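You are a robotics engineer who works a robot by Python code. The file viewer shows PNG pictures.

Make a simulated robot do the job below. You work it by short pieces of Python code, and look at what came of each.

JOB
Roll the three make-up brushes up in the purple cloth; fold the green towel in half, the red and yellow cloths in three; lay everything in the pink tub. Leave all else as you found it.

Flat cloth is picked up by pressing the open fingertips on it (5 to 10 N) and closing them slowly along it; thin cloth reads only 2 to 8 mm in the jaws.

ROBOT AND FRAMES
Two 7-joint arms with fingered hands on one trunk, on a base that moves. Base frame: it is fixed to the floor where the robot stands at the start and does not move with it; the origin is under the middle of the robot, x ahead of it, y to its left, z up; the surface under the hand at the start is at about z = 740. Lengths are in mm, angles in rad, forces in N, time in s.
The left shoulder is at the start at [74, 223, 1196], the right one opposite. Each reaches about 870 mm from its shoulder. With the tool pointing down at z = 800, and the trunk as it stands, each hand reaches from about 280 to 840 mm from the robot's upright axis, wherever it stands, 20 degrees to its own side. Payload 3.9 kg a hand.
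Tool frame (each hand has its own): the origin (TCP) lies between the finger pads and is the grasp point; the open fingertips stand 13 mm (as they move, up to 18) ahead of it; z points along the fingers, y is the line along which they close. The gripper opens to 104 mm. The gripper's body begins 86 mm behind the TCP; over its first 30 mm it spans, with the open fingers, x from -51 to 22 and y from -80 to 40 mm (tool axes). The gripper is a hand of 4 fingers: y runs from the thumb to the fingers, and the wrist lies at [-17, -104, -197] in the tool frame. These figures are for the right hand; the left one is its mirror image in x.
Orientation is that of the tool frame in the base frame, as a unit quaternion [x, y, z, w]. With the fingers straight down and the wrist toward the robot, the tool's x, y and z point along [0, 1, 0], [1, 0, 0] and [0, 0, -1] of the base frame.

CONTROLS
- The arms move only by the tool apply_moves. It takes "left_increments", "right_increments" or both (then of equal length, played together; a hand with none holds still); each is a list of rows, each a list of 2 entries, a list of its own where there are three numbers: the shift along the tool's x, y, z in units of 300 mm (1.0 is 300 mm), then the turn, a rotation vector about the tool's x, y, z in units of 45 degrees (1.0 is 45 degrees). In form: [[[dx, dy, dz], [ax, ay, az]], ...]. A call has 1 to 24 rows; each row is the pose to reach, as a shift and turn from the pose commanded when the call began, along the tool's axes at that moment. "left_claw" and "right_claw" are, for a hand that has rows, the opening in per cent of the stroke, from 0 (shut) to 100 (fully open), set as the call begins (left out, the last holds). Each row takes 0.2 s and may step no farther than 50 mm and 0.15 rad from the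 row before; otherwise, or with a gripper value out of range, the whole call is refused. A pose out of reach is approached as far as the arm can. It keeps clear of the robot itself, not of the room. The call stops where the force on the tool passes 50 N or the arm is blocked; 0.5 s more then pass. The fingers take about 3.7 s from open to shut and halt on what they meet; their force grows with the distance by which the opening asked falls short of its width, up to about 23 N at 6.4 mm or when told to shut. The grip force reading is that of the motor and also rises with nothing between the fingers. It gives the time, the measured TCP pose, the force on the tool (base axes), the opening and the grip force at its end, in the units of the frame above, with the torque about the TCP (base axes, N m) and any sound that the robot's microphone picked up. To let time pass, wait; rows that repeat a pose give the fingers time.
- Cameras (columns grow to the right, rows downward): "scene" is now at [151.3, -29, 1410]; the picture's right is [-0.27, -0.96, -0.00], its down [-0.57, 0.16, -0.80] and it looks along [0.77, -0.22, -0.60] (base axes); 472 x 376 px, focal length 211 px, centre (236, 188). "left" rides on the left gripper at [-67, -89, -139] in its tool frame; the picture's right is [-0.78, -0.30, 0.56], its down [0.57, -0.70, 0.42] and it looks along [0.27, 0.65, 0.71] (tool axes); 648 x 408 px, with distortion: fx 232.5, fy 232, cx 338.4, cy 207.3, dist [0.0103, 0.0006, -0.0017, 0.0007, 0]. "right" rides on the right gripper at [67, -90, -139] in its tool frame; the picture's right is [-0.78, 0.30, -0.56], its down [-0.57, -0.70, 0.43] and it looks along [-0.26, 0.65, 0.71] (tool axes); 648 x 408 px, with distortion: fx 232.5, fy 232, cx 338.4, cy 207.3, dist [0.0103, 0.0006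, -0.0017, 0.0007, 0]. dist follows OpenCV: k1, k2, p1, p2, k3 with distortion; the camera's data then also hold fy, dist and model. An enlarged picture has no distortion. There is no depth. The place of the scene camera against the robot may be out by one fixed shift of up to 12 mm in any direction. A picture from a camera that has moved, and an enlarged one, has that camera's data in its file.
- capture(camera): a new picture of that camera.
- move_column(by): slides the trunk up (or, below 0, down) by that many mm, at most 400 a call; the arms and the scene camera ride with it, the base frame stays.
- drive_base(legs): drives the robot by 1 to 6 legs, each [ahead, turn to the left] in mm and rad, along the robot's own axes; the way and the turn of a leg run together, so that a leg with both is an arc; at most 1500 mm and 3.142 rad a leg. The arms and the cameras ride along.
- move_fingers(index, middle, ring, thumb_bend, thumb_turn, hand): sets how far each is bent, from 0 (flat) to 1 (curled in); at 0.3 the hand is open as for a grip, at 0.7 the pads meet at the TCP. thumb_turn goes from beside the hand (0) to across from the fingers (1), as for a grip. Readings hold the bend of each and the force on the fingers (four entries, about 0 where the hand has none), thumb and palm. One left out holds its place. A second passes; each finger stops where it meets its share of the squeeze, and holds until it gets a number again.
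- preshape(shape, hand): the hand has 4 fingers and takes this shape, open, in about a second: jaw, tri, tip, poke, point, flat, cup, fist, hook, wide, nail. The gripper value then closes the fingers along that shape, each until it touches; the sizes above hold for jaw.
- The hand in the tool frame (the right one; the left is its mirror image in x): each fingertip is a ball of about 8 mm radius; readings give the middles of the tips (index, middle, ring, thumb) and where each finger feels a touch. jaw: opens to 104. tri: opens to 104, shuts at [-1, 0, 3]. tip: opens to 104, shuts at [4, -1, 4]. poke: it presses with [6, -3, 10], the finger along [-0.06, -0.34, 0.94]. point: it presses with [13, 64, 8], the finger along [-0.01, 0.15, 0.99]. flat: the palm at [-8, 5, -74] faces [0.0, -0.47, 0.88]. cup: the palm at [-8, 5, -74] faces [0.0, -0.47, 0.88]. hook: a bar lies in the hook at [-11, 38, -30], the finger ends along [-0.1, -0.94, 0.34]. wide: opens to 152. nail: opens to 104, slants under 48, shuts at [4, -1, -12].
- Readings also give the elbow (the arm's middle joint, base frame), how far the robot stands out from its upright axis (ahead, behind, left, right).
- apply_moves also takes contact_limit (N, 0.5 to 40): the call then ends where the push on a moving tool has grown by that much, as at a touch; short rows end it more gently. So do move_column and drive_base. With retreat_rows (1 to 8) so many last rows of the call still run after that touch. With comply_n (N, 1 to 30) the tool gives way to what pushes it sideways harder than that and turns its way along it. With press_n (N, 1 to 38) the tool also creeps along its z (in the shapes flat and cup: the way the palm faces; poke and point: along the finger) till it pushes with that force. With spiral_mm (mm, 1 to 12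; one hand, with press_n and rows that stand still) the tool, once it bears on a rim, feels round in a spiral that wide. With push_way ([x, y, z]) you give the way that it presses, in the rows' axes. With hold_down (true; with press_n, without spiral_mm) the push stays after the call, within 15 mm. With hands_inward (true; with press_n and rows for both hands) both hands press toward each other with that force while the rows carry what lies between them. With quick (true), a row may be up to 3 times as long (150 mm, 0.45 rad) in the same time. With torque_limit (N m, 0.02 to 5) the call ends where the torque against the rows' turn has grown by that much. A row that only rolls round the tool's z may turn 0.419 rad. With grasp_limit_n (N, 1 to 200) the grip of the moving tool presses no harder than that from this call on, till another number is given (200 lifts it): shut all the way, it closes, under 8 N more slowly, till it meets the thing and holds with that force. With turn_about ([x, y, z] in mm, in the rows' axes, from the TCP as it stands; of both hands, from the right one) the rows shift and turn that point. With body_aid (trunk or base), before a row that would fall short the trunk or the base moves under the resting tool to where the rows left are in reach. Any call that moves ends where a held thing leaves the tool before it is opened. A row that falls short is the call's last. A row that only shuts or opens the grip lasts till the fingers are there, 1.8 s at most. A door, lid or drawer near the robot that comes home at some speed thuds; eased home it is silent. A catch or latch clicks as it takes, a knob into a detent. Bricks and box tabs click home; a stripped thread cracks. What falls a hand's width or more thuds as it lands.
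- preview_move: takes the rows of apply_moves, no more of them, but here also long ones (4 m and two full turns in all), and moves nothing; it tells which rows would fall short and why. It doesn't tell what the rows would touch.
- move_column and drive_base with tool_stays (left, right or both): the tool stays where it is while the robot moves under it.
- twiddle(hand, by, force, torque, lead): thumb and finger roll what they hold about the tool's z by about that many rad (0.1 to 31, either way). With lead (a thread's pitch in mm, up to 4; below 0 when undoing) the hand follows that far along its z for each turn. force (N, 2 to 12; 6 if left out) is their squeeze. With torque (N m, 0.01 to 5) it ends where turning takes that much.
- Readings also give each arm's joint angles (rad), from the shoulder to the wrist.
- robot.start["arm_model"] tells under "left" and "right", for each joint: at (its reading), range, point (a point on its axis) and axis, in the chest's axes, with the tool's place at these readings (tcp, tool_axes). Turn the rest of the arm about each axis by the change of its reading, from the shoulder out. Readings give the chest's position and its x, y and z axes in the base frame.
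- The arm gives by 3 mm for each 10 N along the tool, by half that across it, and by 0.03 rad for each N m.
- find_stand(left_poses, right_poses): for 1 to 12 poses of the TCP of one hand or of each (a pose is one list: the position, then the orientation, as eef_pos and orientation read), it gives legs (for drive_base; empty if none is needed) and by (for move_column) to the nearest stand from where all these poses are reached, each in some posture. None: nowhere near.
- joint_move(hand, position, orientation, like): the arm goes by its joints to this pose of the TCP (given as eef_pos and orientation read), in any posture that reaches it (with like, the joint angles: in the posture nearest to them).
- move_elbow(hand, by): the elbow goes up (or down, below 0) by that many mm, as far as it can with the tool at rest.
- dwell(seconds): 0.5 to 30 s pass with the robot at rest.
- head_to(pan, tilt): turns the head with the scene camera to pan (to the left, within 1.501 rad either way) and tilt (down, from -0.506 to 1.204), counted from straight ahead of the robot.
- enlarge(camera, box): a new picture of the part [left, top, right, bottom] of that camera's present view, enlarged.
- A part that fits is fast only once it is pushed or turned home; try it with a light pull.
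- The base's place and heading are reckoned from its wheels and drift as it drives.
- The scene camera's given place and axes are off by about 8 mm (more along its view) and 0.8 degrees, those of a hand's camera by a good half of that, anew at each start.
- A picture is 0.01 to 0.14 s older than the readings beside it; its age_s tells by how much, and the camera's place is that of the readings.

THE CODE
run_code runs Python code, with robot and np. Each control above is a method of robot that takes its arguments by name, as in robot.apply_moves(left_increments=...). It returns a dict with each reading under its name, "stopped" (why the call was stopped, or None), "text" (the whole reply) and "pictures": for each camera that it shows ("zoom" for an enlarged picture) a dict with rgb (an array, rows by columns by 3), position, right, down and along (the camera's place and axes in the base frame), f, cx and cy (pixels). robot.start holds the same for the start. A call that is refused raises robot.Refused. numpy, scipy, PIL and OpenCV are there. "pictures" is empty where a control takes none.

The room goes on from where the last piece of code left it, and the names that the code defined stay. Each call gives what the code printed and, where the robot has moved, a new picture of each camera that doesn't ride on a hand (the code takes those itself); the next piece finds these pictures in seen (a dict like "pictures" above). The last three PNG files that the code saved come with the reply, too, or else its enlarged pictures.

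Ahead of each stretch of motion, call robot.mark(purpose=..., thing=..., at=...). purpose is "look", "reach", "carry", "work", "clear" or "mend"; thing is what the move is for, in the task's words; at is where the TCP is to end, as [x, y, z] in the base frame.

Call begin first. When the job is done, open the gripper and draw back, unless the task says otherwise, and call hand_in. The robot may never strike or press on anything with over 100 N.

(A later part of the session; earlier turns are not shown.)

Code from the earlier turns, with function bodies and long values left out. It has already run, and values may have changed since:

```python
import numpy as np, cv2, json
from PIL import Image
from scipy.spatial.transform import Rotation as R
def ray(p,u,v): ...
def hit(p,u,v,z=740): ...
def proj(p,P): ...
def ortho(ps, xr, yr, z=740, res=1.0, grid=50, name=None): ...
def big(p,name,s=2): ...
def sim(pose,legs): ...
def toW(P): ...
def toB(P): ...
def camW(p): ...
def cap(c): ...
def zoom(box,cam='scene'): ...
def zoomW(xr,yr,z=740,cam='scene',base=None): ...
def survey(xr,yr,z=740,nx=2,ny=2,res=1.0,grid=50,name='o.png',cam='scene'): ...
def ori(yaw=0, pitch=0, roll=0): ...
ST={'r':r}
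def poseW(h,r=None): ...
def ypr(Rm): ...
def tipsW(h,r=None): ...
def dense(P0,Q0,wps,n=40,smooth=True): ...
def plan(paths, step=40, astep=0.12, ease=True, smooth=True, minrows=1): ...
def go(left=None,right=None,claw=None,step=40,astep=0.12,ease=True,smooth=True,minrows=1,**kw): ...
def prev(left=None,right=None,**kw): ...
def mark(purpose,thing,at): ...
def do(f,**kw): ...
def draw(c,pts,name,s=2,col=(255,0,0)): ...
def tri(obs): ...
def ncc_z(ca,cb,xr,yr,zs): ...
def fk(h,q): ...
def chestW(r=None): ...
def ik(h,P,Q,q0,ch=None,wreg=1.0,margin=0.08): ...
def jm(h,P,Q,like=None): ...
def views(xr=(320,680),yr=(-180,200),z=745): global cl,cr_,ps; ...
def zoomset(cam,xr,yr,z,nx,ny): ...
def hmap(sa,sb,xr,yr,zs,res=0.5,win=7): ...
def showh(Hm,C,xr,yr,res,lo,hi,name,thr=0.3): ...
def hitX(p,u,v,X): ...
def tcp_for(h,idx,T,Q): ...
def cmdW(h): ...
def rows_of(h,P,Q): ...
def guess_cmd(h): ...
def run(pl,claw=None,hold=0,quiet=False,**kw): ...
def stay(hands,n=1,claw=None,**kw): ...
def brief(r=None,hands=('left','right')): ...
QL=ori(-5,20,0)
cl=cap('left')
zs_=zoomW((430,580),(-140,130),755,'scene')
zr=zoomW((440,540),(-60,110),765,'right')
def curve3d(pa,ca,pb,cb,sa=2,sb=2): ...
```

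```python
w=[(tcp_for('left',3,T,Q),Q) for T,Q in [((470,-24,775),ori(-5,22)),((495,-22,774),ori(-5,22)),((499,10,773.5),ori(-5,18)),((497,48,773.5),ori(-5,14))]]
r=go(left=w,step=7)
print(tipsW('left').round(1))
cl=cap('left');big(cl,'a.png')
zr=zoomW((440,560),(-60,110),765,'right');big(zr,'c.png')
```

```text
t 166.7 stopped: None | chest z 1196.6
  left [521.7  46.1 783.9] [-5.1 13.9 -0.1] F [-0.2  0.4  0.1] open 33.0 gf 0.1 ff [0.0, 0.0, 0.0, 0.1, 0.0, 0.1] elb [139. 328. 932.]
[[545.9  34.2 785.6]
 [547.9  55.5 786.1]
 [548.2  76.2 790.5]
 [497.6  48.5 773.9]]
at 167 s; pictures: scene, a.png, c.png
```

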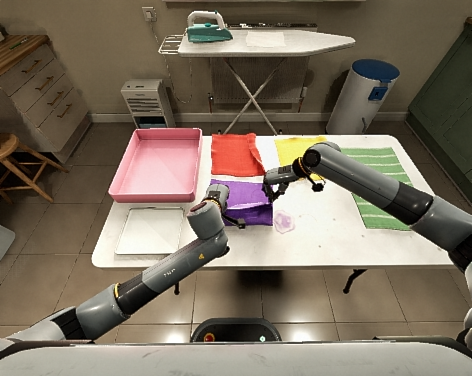

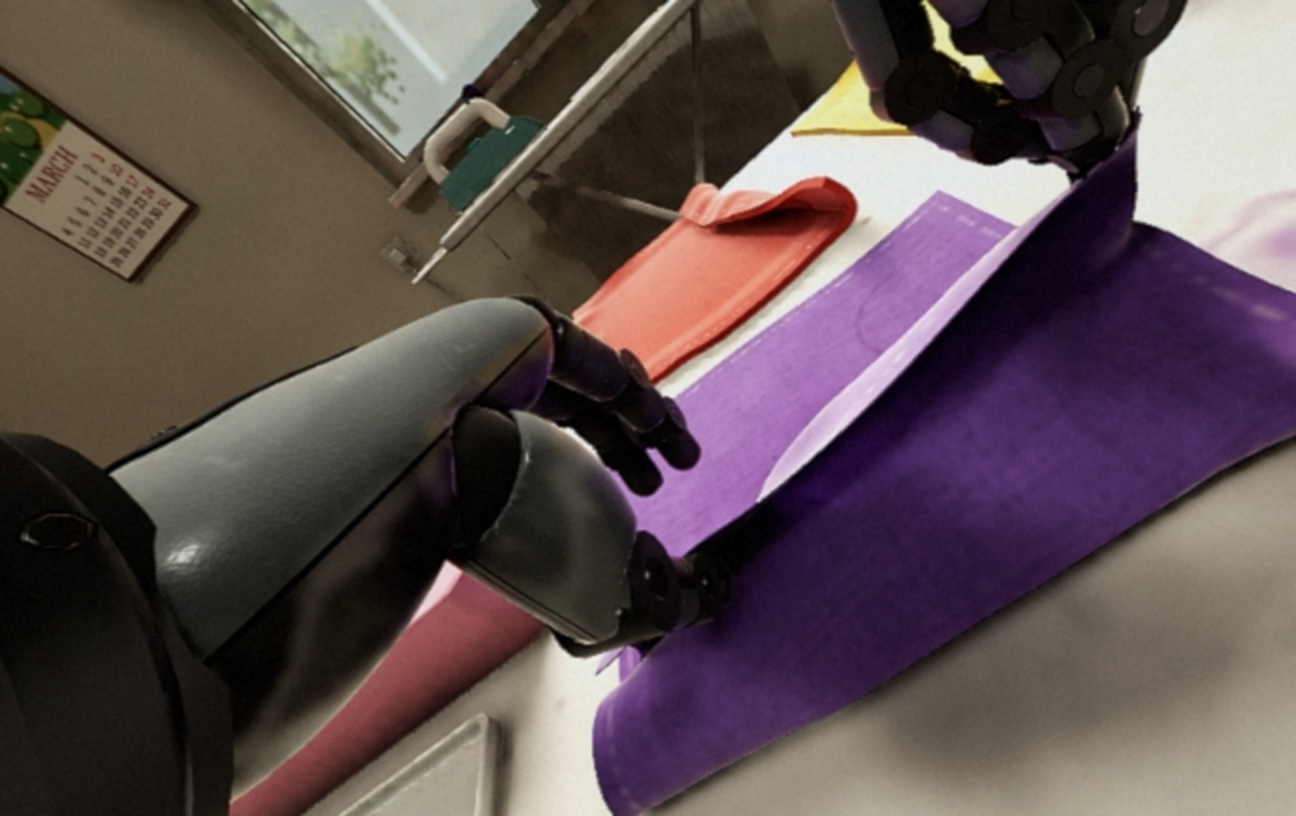

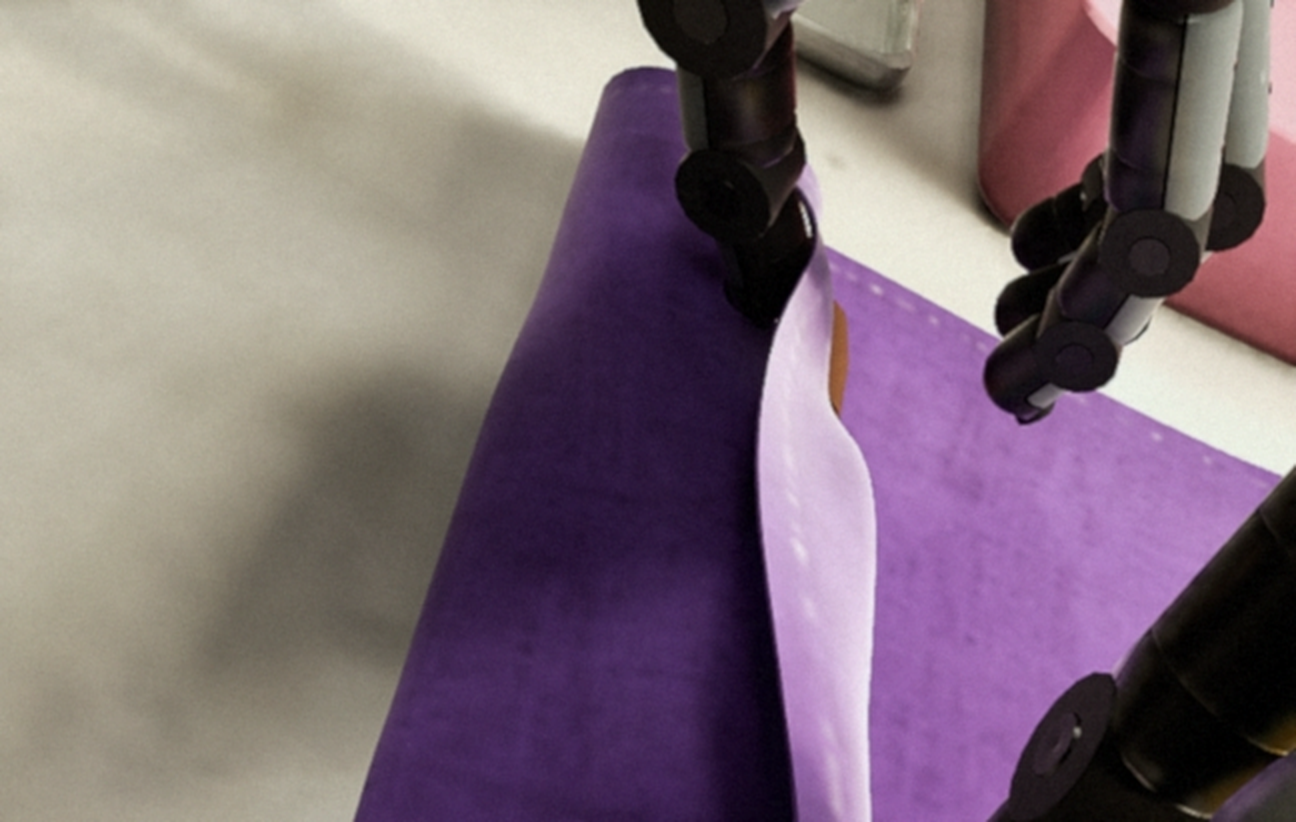

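```python
r=go(left=[((509,52,778.5),ori(-4,4,-2))],step=3.5,claw=0,hold=2,grasp_limit_n=15,ease=False)
zr=zoomW((440,560),(-60,110),765,'right');big(zr,'c.png')
mark('work','hem of the purple cloth over the brushes',(540,54,765))
r=go(left=[((522,55,783),ori(-3,-15,-3)),((538,56,776),ori(-2,-32,-3))],right=[((548,-124,797),ori(70,2,16)),((560,-123,778),ori(66,2,22))],step=6,astep=0.09)
cl=cap('left');big(cl,'a.png')
zs_=zoomW((430,580),(-140,130),755,'scene');big(zs_,'b.png')
zr=zoomW((440,560),(-100,110),765,'right');big(zr,'c.png')
```

```text
t 168.6 stopped: None | chest z 1196.6
  left [508.9  51.6 778.8] [-4.   4.1 -1.8] F [-0.1  0.4  0.2] open 0.0 gf 14.8 ff [0.0, 0.0, 0.0, 0.1, 0.0, 0.0] elb [150. 329. 935.]
t 171.1 stopped: None | chest z 1196.6
  left [537.9  55.8 776.6] [ -1.8 -31.9  -3.2] F [-0.   0.3  0.4] open 0.0 gf 15.3 ff [0.0, 0.0, 0.0, 0.0, 0.0, 0.1] elb [258. 269. 970.]
  right [ 560.1 -123.7  777.8] [65.9  1.8 21.6] F [-0.3  0.2  0.4] open 0.0 gf 14.8 ff [0.1, 0.0, 0.1, 0.0, 0.0, 0.0] elb [ 276. -379. 1047.]
at 171 s; pictures: scene, a.png, b.png, c.png
```

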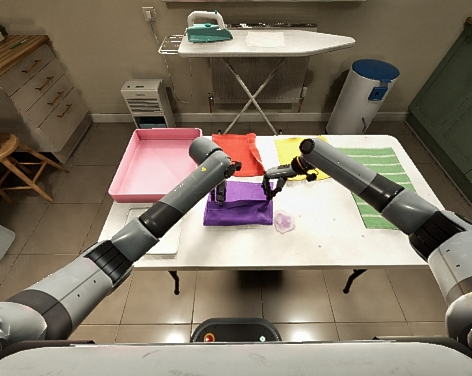

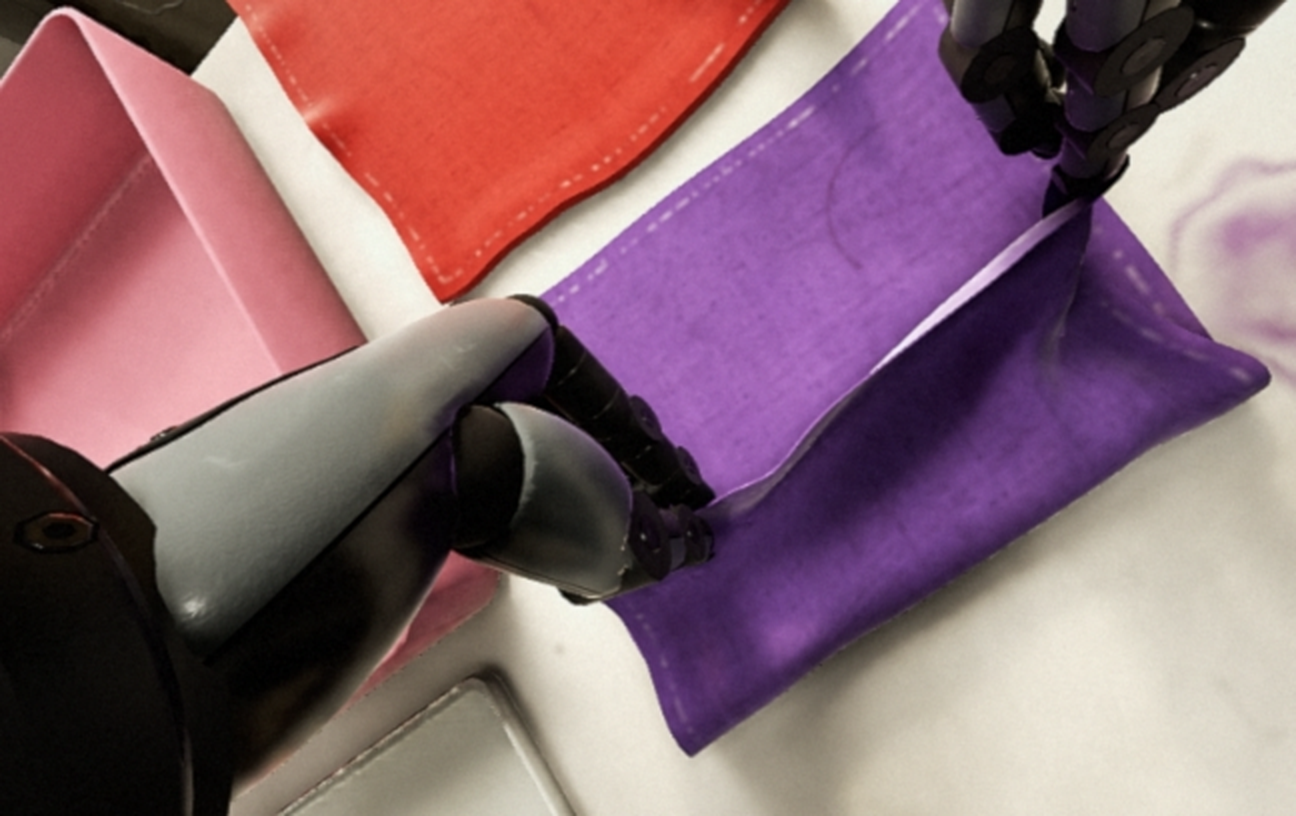

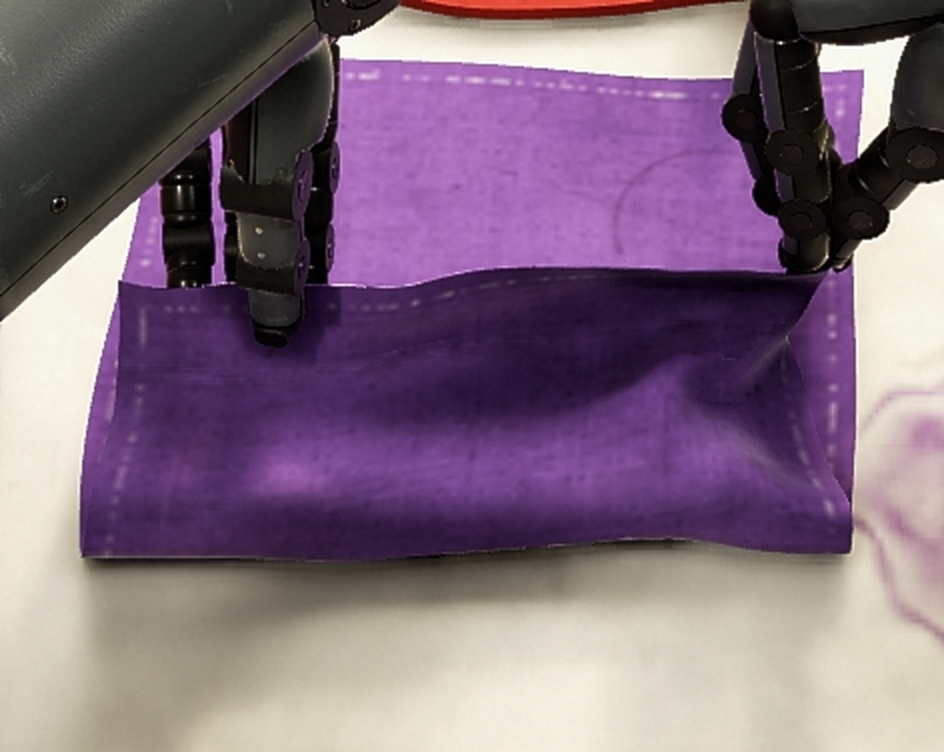

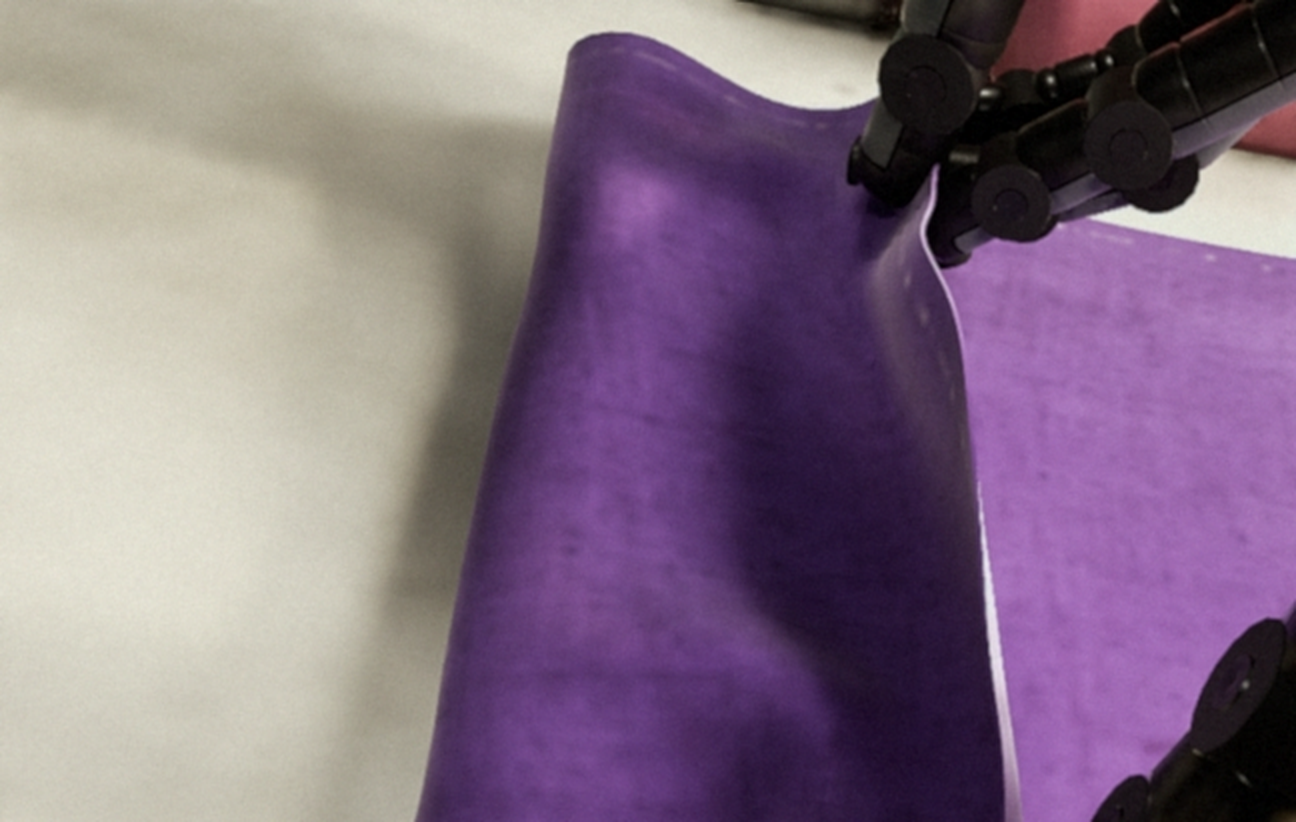

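```python
prev(left=[((548,56,768),ori(-2,-50,-2)),((575,58,775),ori(-2,-42,-2))])
r=go(left=[((546,56,767),ori(-2,-50,-2))],right=[((564,-123,768),ori(64,2,26))],step=4,astep=0.07)
mark('clear','hem of the purple cloth',(575,58,790))
r=go(left=[((549,56,769),ori(-2,-50,-2))],right=[((566,-123,769),ori(64,2,24))],step=2,claw={'left':12,'right':14},hold=2,ease=False)
r=go(left=[((566,57,769),ori(-2,-44,-2)),((578,62,790),ori(-2,-25,-4))],right=[((582,-124,772),ori(60,2,20)),((590,-128,800),ori(50,2,10))],step=7,astep=0.1)
cl=cap('left');big(cl,'a.png')
zs_=zoomW((430,650),(-140,130),755,'scene');big(zs_,'b.png')
zr=cap('right');big(zr,'c.png')
```

```text
every row is in reach
left fingertips at the last pose, as now bent (base frame): [[1191.0, -335.0, 770.0], [1209.0, -337.0, 768.0], [1226.0, -341.0, 774.0], [1199.0, -327.0, 778.0]]
t 172.9 stopped: None | chest z 1196.5
  left [546.1  55.7 767. ] [ -2.1 -50.   -2. ] F [-0.2  0.6  0.1] open 0.0 gf 15.2 ff [0.0, 0.0, 0.1, 0.1, 0.0, 0.1] elb [ 315.  227. 1021.]
  right [ 564.3 -122.9  767.4] [63.7  1.7 26.1] F [-0.1  0.4  0.5] open 0.0 gf 14.9 ff [0.1, 0.1, 0.0, 0.0, 0.0, 0.0] elb [ 284. -365. 1042.]
t 174.1 stopped: None | chest z 1195.9
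  left [548.7  57.  768.4] [ -2.  -49.9  -2. ] F [-0.2  0.6  0.1] open 12.7 gf 0.1 ff [0.1, 0.1, 0.0, 0.1, 0.1, 0.0] elb [ 322.  235. 1029.]
  right [ 565.8 -123.   769.5] [64.   2.  24.2] F [-0.1  0.3  0.6] open 14.7 gf 0.1 ff [0.1, 0.0, 0.0, 0.1, 0.0, 0.0] elb [ 281. -370. 1042.]
t 176.2 stopped: None | chest z 1195.4
  left [578.3  61.8 790. ] [ -2.1 -25.3  -4. ] F [-0.2  0.5  0.2] open 12.4 gf 0.1 ff [0.1, 0.1, 0.1, 0.0, 0.0, 0.0] elb [283. 298. 999.]
  right [ 590.2 -127.7  800. ] [50.3  2.1 10.3] F [-0.2  0.4 -0.2] open 14.7 gf 0.0 ff [0.0, 0.0, 0.1, 0.0, 0.1, 0.0] elb [ 256. -413. 1060.]
at 176 s; pictures: scene, a.png, b.png, c.png
```

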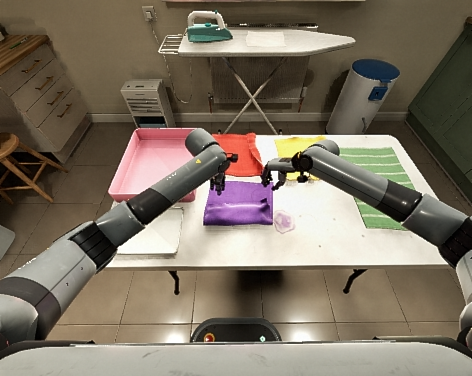

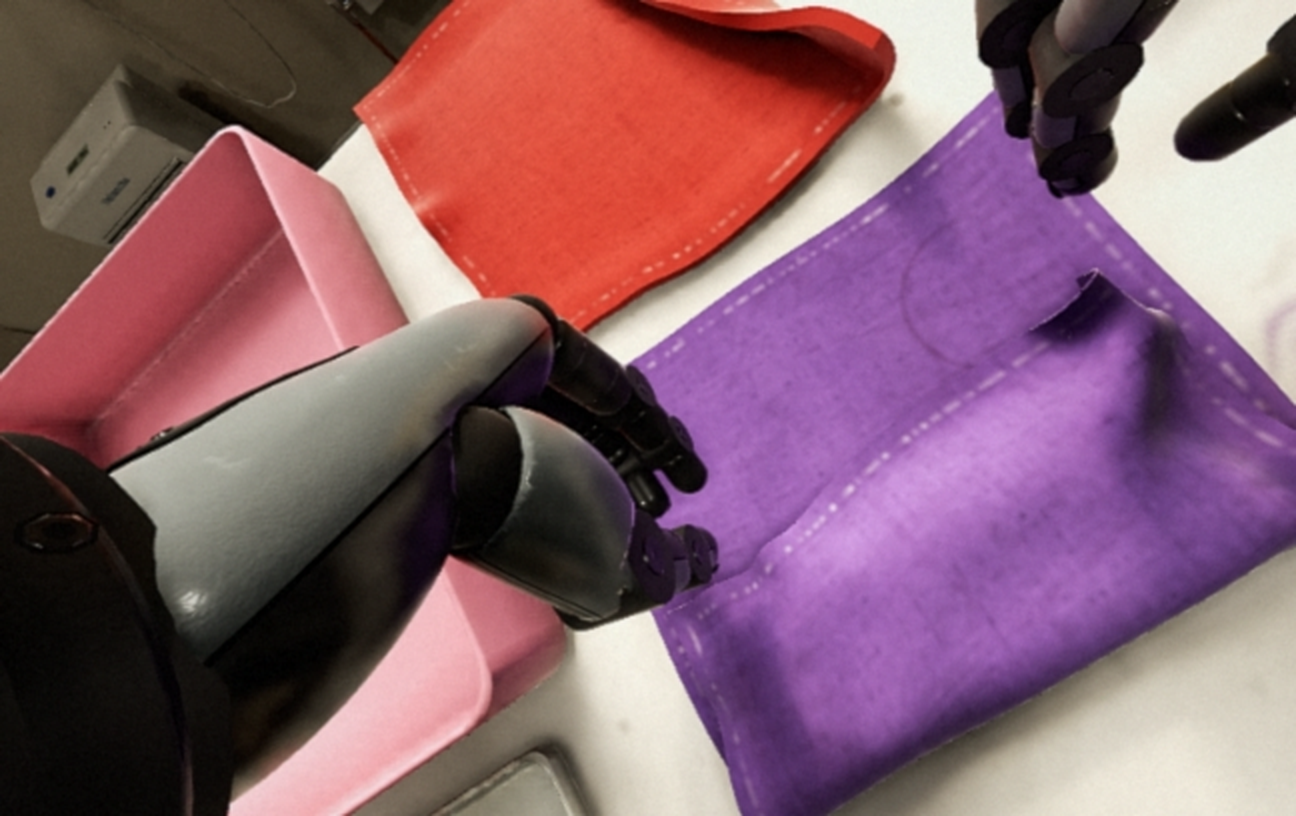

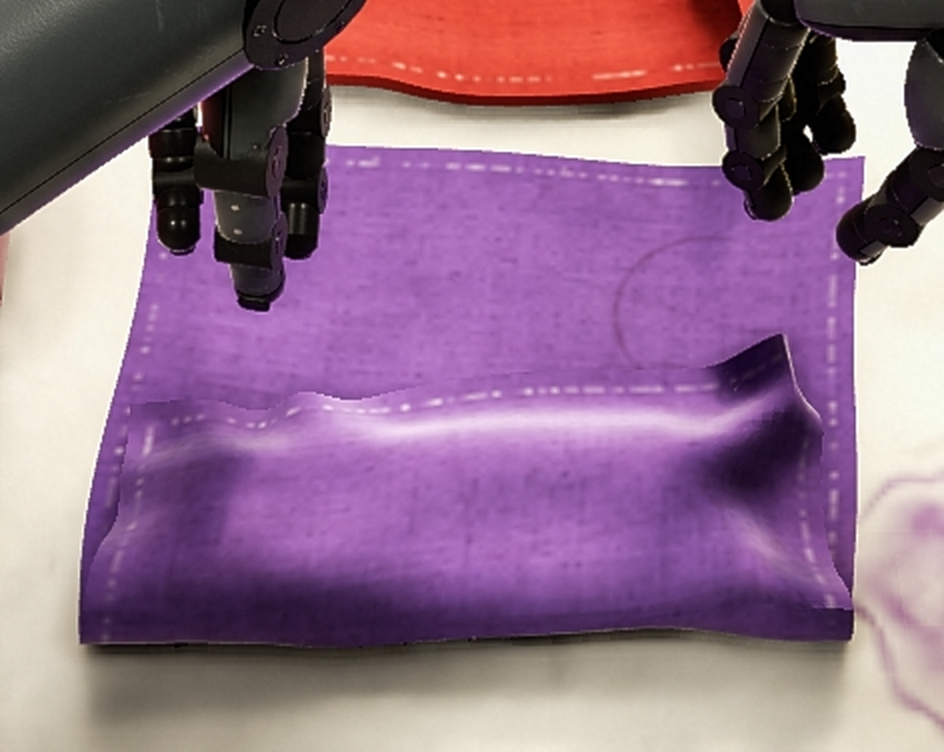

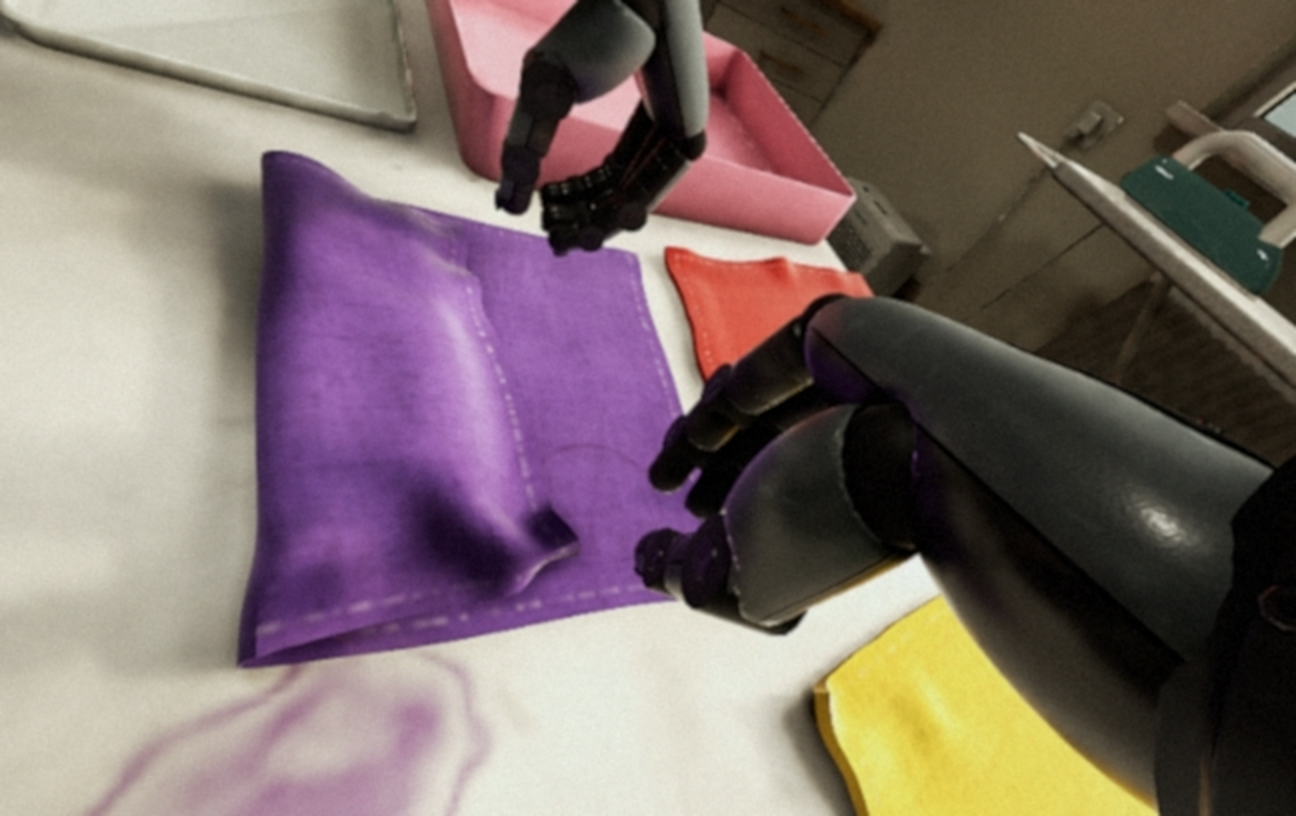

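```python
def pit(Q,deg): return R.from_euler('y',-deg,degrees=True)*Q
QL0=ori(-8,0,-8);QR0=ori(10,0,8)
for h,P,Q in(('left',(487,54,757),QL0),('right',(490,-62,757),QR0)):
    cam=np.array(P)+Q.apply([-67 if h=='left' else 67,-89,-139]); print(h,cam.round())
    q=np.array(ST['r'][h+'_joint angles'])
    for dp,th in(((0,0,0),0),((25,0,48),-55)):
        q,e,pts=ik(h,np.array(P)+dp,pit(Q,th),q); print(q.round(2),round(e,1),pts[3].round())
prev(left=[((500,56,810),QL0),((487,54,757),QL0),((512,54,805),pit(QL0,-55))],right=[((505,-66,810),QR0),((490,-62,757),QR0),((515,-62,805),pit(QR0,-55))])
sa=zoomset('left',(430,650),(-150,130),750,2,2);A=ortho(sa,(430,650),(-150,130),z=750,res=0.3,grid=20,name='a.png')
```

```text
left [392.  20. 904.]
[ 0.18  0.57 -0.9   1.94  0.04 -1.08  1.01] 0.0 [145. 360. 947.]
[ 0.7   0.25 -0.56  1.25  0.94 -1.84  0.7 ] 0.0 [292. 254. 996.]
right [394. -31. 904.]
[ 0.09  0.51 -0.78  1.95  0.06 -1.07  0.84] 0.0 [ 125. -343.  936.]
[ 0.67  0.22 -0.47  1.24  0.88 -1.87  0.62] 0.0 [ 288. -246.  990.]
every row is in reach
left fingertips at the last pose, as now bent (base frame): [[1190.0, -277.0, 793.0], [1208.0, -279.0, 789.0], [1228.0, -284.0, 788.0], [1204.0, -263.0, 815.0]]
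right fingertips at the last pose, as now bent (base frame): [[1095.0, -269.0, 792.0], [1077.0, -267.0, 788.0], [1057.0, -267.0, 786.0], [1084.0, -251.0, 816.0]]
at 176 s; pictures: scene, a.png
```

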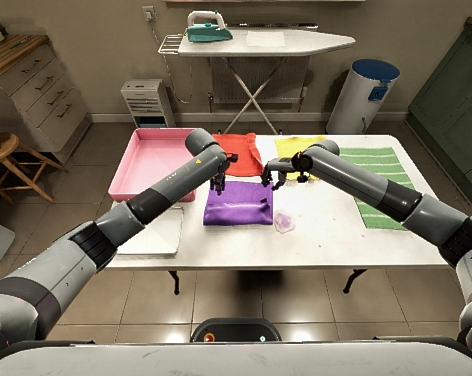

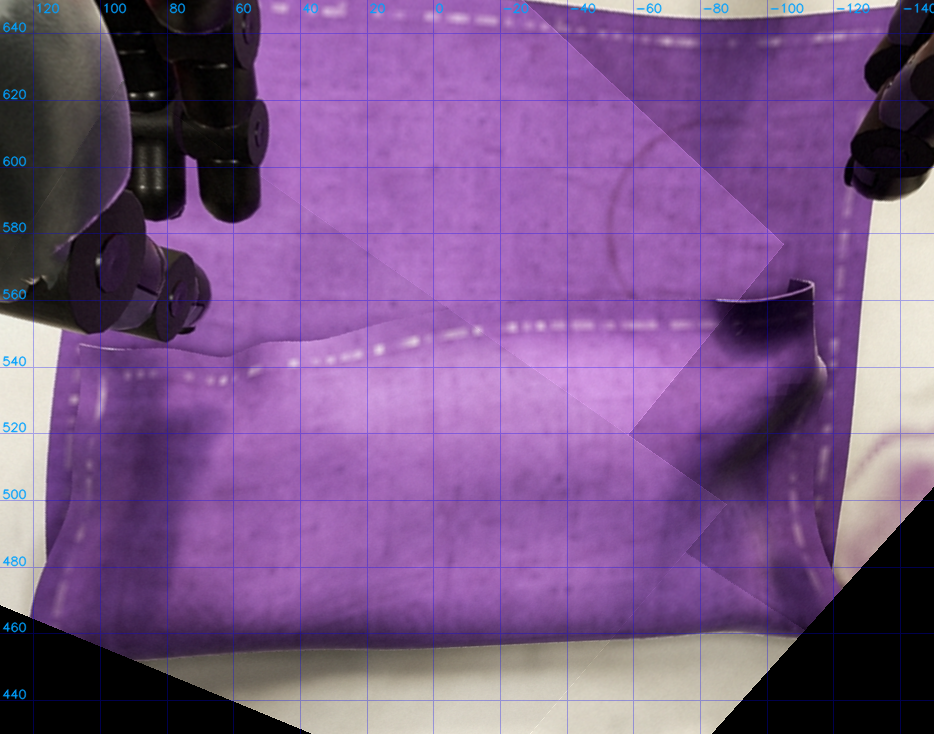

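```python
mark('reach','bundle of brushes in the purple cloth',(489,54,757))
r=go(left=[((545,60,812),pit(QL0,-12)),((498,57,806),QL0),((489,54,778),QL0)],right=[((560,-108,815),ori(36,0,9)),((503,-70,808),ori(13,0,8)),((494,-60,778),QR0)],step=16,astep=0.1,claw=74,hold=1)
print(tipsW('left').round(1),tipsW('right').round(1))
xr,yr=(430,650),(-150,130)
sa=zoomset('left',xr,yr,750,2,2);A=ortho(sa,xr,yr,z=752,res=0.35,grid=20,name='a.png')
sb=zoomset('right',xr,yr,750,2,2);A=ortho(sb,xr,yr,z=752,res=0.35,grid=20,name='b.png')
```

```text
t 179.0 stopped: None | chest z 1195.5
  left [489.   53.3 777.5] [-8.   0.1 -8. ] F [-0.   0.3  0.1] open 74.5 gf 0.0 ff [0.1, 0.0, 0.1, 0.1, 0.0, 0.1] elb [155. 366. 954.]
  right [493.9 -60.5 777.7] [9.7 0.4 7.9] F [ 0.4 -0.1  0.4] open 73.8 gf 0.0 ff [0.0, 0.1, 0.0, 0.0, 0.0, 0.1] elb [ 171. -387.  975.]
[[531.   36.8 774.9]
 [535.3  57.6 773. ]
 [538.   78.7 772.2]
 [443.3  59.4 774.3]] [[536.1 -41.3 775.7]
 [540.2 -62.7 772.1]
 [543.8 -85.4 773.2]
 [448.6 -68.2 774.2]]
at 179 s; pictures: scene, a.png, b.png
```

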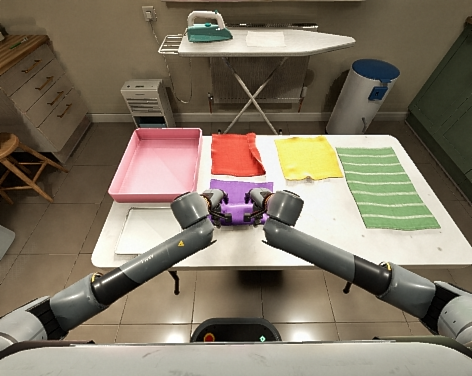

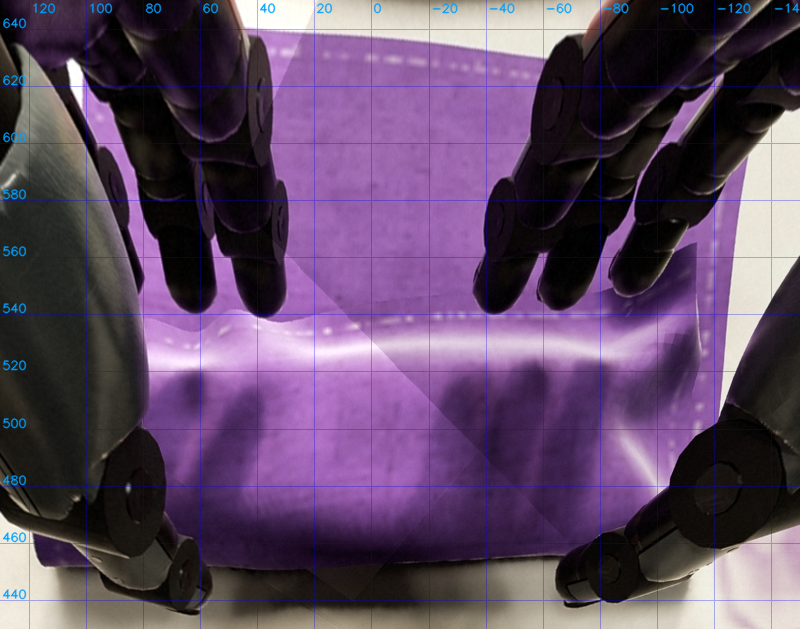

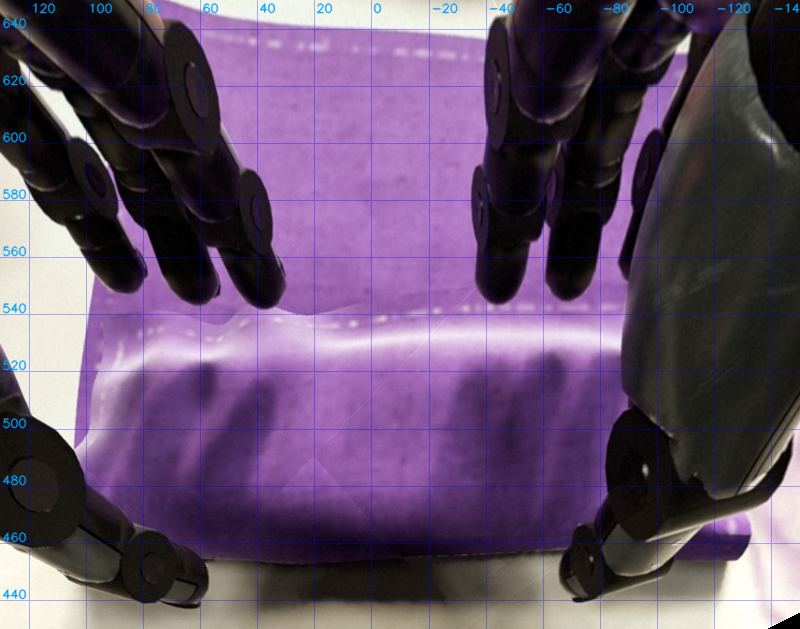

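```python
r=go(left=[((486,53,768),QL0),((486,53,755),QL0)],right=[((492,-59,768),QR0),((492,-59,755),QR0)],step=5,ease=False,contact_limit=2.5)
print(tipsW('left').round(1),tipsW('right').round(1))
cl=cap('left');cr_=cap('right')
Image.fromarray(np.vstack([cl['rgb'],cr_['rgb']])).resize((1134,1428),Image.LANCZOS).save('a.png')
```

```text
t 180.4 stopped: None | chest z 1195.5
  left [486.4  53.4 755.4] [-8.   0.1 -8. ] F [-0.1  0.5  0.7] open 74.6 gf 0.1 ff [0.1, 0.0, 0.0, 0.1, 0.0, 0.0] elb [148. 363. 950.]
  right [491.8 -58.6 755.7] [10.3 -0.1  8. ] F [-0.1  0.1  0.7] open 73.8 gf 0.0 ff [0.0, 0.0, 0.0, 0.1, 0.0, 0.1] elb [ 167. -381.  970.]
[[528.4  36.9 752.8]
 [532.7  57.7 750.9]
 [535.3  78.8 750.1]
 [440.7  59.5 752.2]] [[533.7 -39.  753.4]
 [538.  -60.4 749.7]
 [541.9 -83.  750.7]
 [446.5 -66.8 752.7]]
at 181 s; pictures: scene, a.png
```

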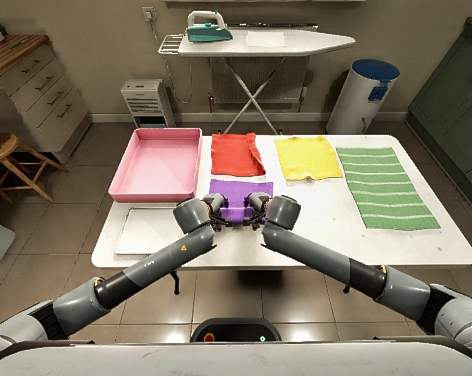

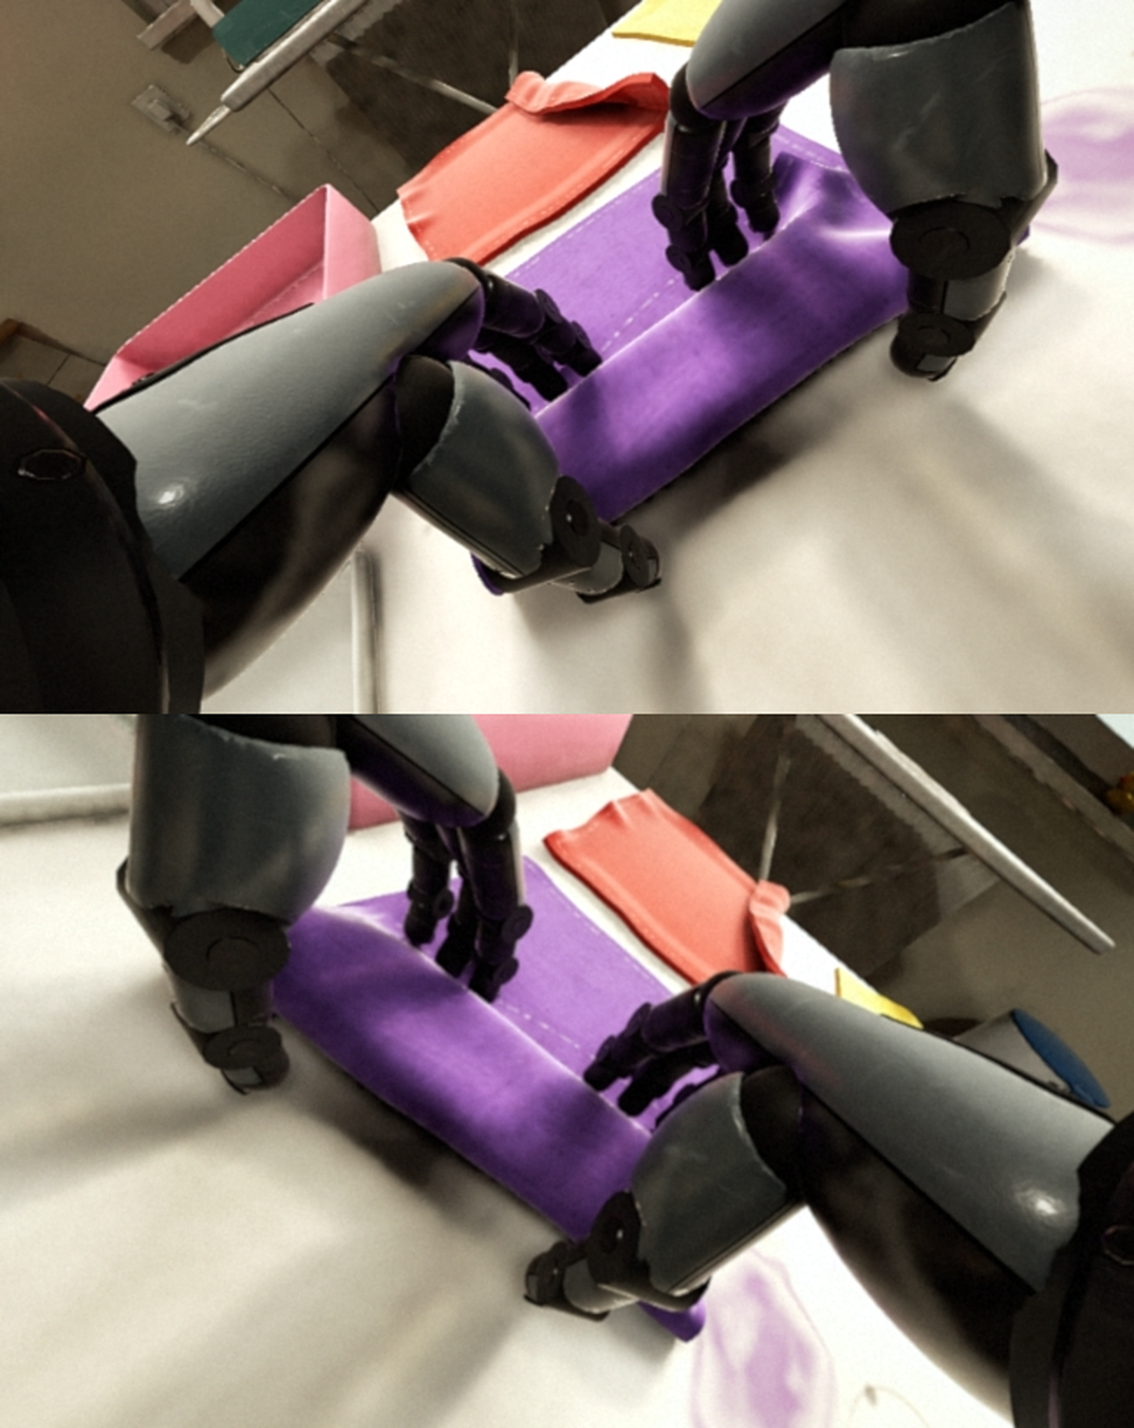

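```python
mark('work','roll the brushes in the purple cloth',(489,53,754))
r=go(left=[((488,53,753.5),QL0)],right=[((494,-59,753.8),QR0)],step=1,ease=False,claw=36,hold=6,grasp_limit_n=7)
print(tipsW('left').round(1),tipsW('right').round(1))
def both(name='a.png'):
    global cl,cr_
    cl=cap('left');cr_=cap('right')
    Image.fromarray(np.vstack([cl['rgb'],cr_['rgb']])).resize((1134,1428),Image.LANCZOS).save(name)
both()
big(zoomW((440,560),(-130,120),755,'scene'),'b.png')
```

```text
t 182.6 stopped: None | chest z 1195.5
  left [487.7  52.6 754.2] [-8.1  0.4 -8.1] F [0.2 0.1 2.5] open 50.5 gf 7.1 ff [0.1, 1.5, 0.0, 0.0, 2.5, 0.0] elb [151. 364. 952.]
  right [493.7 -59.3 754.3] [ 9.8 -0.   8. ] F [-0.3  0.9  3.2] open 49.4 gf 7.6 ff [3.1, 1.1, 0.1, 0.0, 0.6, 0.0] elb [ 168. -380.  969.]
[[520.8  37.  751.5]
 [520.1  58.5 749.2]
 [518.8  80.4 749.5]
 [453.5  56.7 750.9]] [[524.4 -43.5 751.4]
 [525.6 -65.2 749.6]
 [527.  -85.  749.6]
 [459.3 -64.8 751.1]]
at 183 s; pictures: scene, a.png, b.png
```

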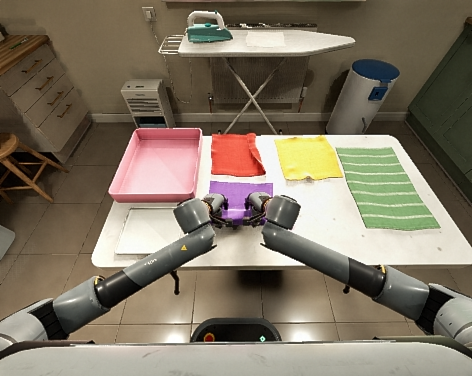

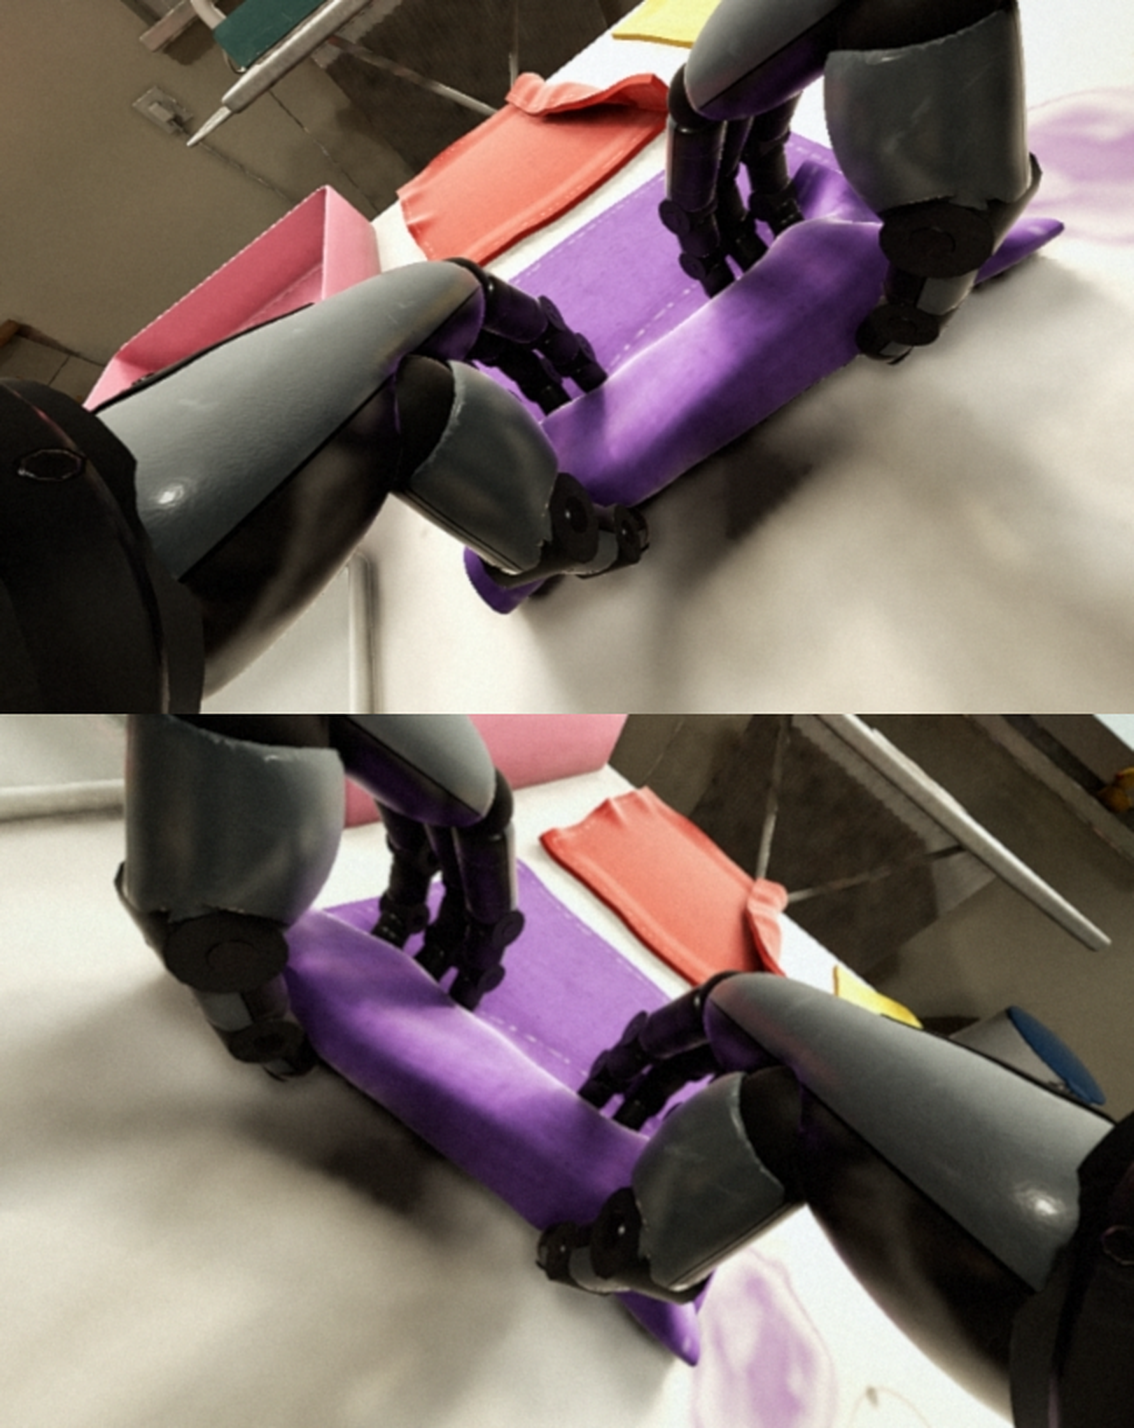

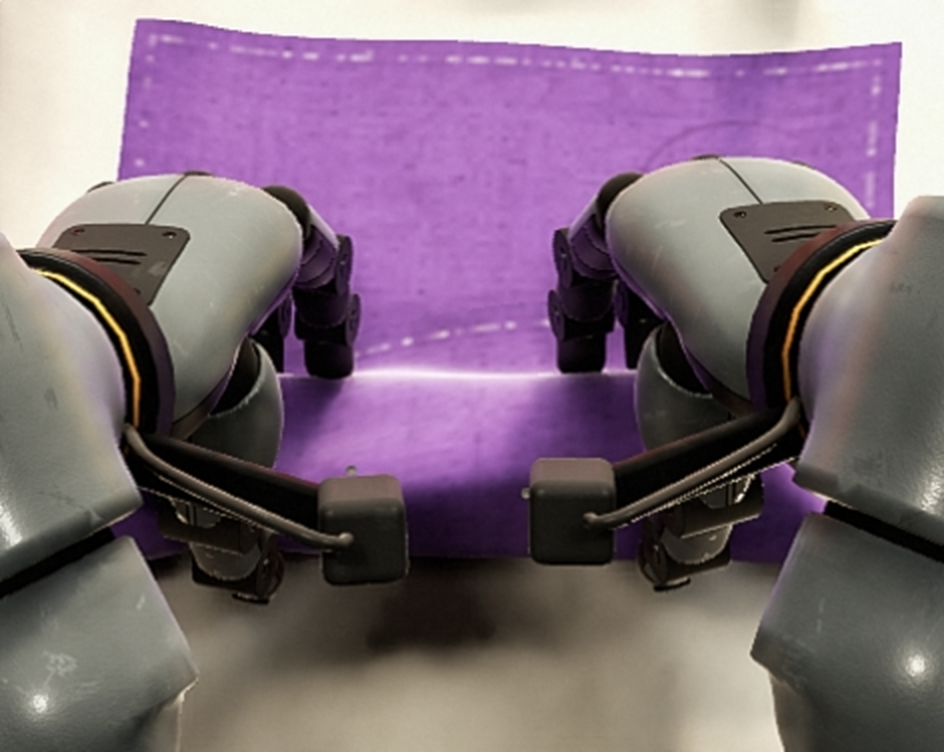

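```python
G={h:(poseW(h),tipsW(h)[1].copy()) for h in('left','right')}
def turned(h,dx,dz,th,dy=0):
    (P,Q),F=G[h]; Rr=R.from_euler('y',-th,degrees=True)
    return (F+np.array([dx,dy,dz])+Rr.apply(P-F),Rr*Q)
seq=[(0,8,-8),(2,17,-26)]
r=go(left=[turned('left',*s) for s in seq],right=[turned('right',*s) for s in seq],step=6,astep=0.06)
print(tipsW('left').round(1),tipsW('right').round(1))
both()
big(zoomW((440,560),(-130,120),755,'scene'),'b.png')
```

```text
t 184.8 stopped: stopped in row 9 (right hand): the held thing left the tool; the commanded pose is now the measured one | chest z 1196.1
  left [494.4  52.2 784.4] [ -3.8 -25.5 -10.9] F [-0.2  0.4  0.1] open 30.0 gf 0.3 ff [0.0, 0.0, 0.0, 0.0, 0.0, 0.0] elb [224. 340. 972.]
  right [500.4 -59.5 784.1] [  5.1 -26.   11.6] F [-0.2 -0.   0.5] open 34.3 gf 0.1 ff [0.0, 0.0, 0.0, 0.1, 0.0, 0.0] elb [ 242. -361.  997.]
[[512.1  40.4 774. ]
 [510.6  59.6 771.7]
 [509.5  80.5 771. ]
 [472.9  54.7 792.3]] [[520.4 -45.8 771.5]
 [522.4 -65.8 766.9]
 [526.6 -86.7 766.1]
 [476.1 -63.3 792.5]]
at 185 s; pictures: scene, a.png, b.png
```

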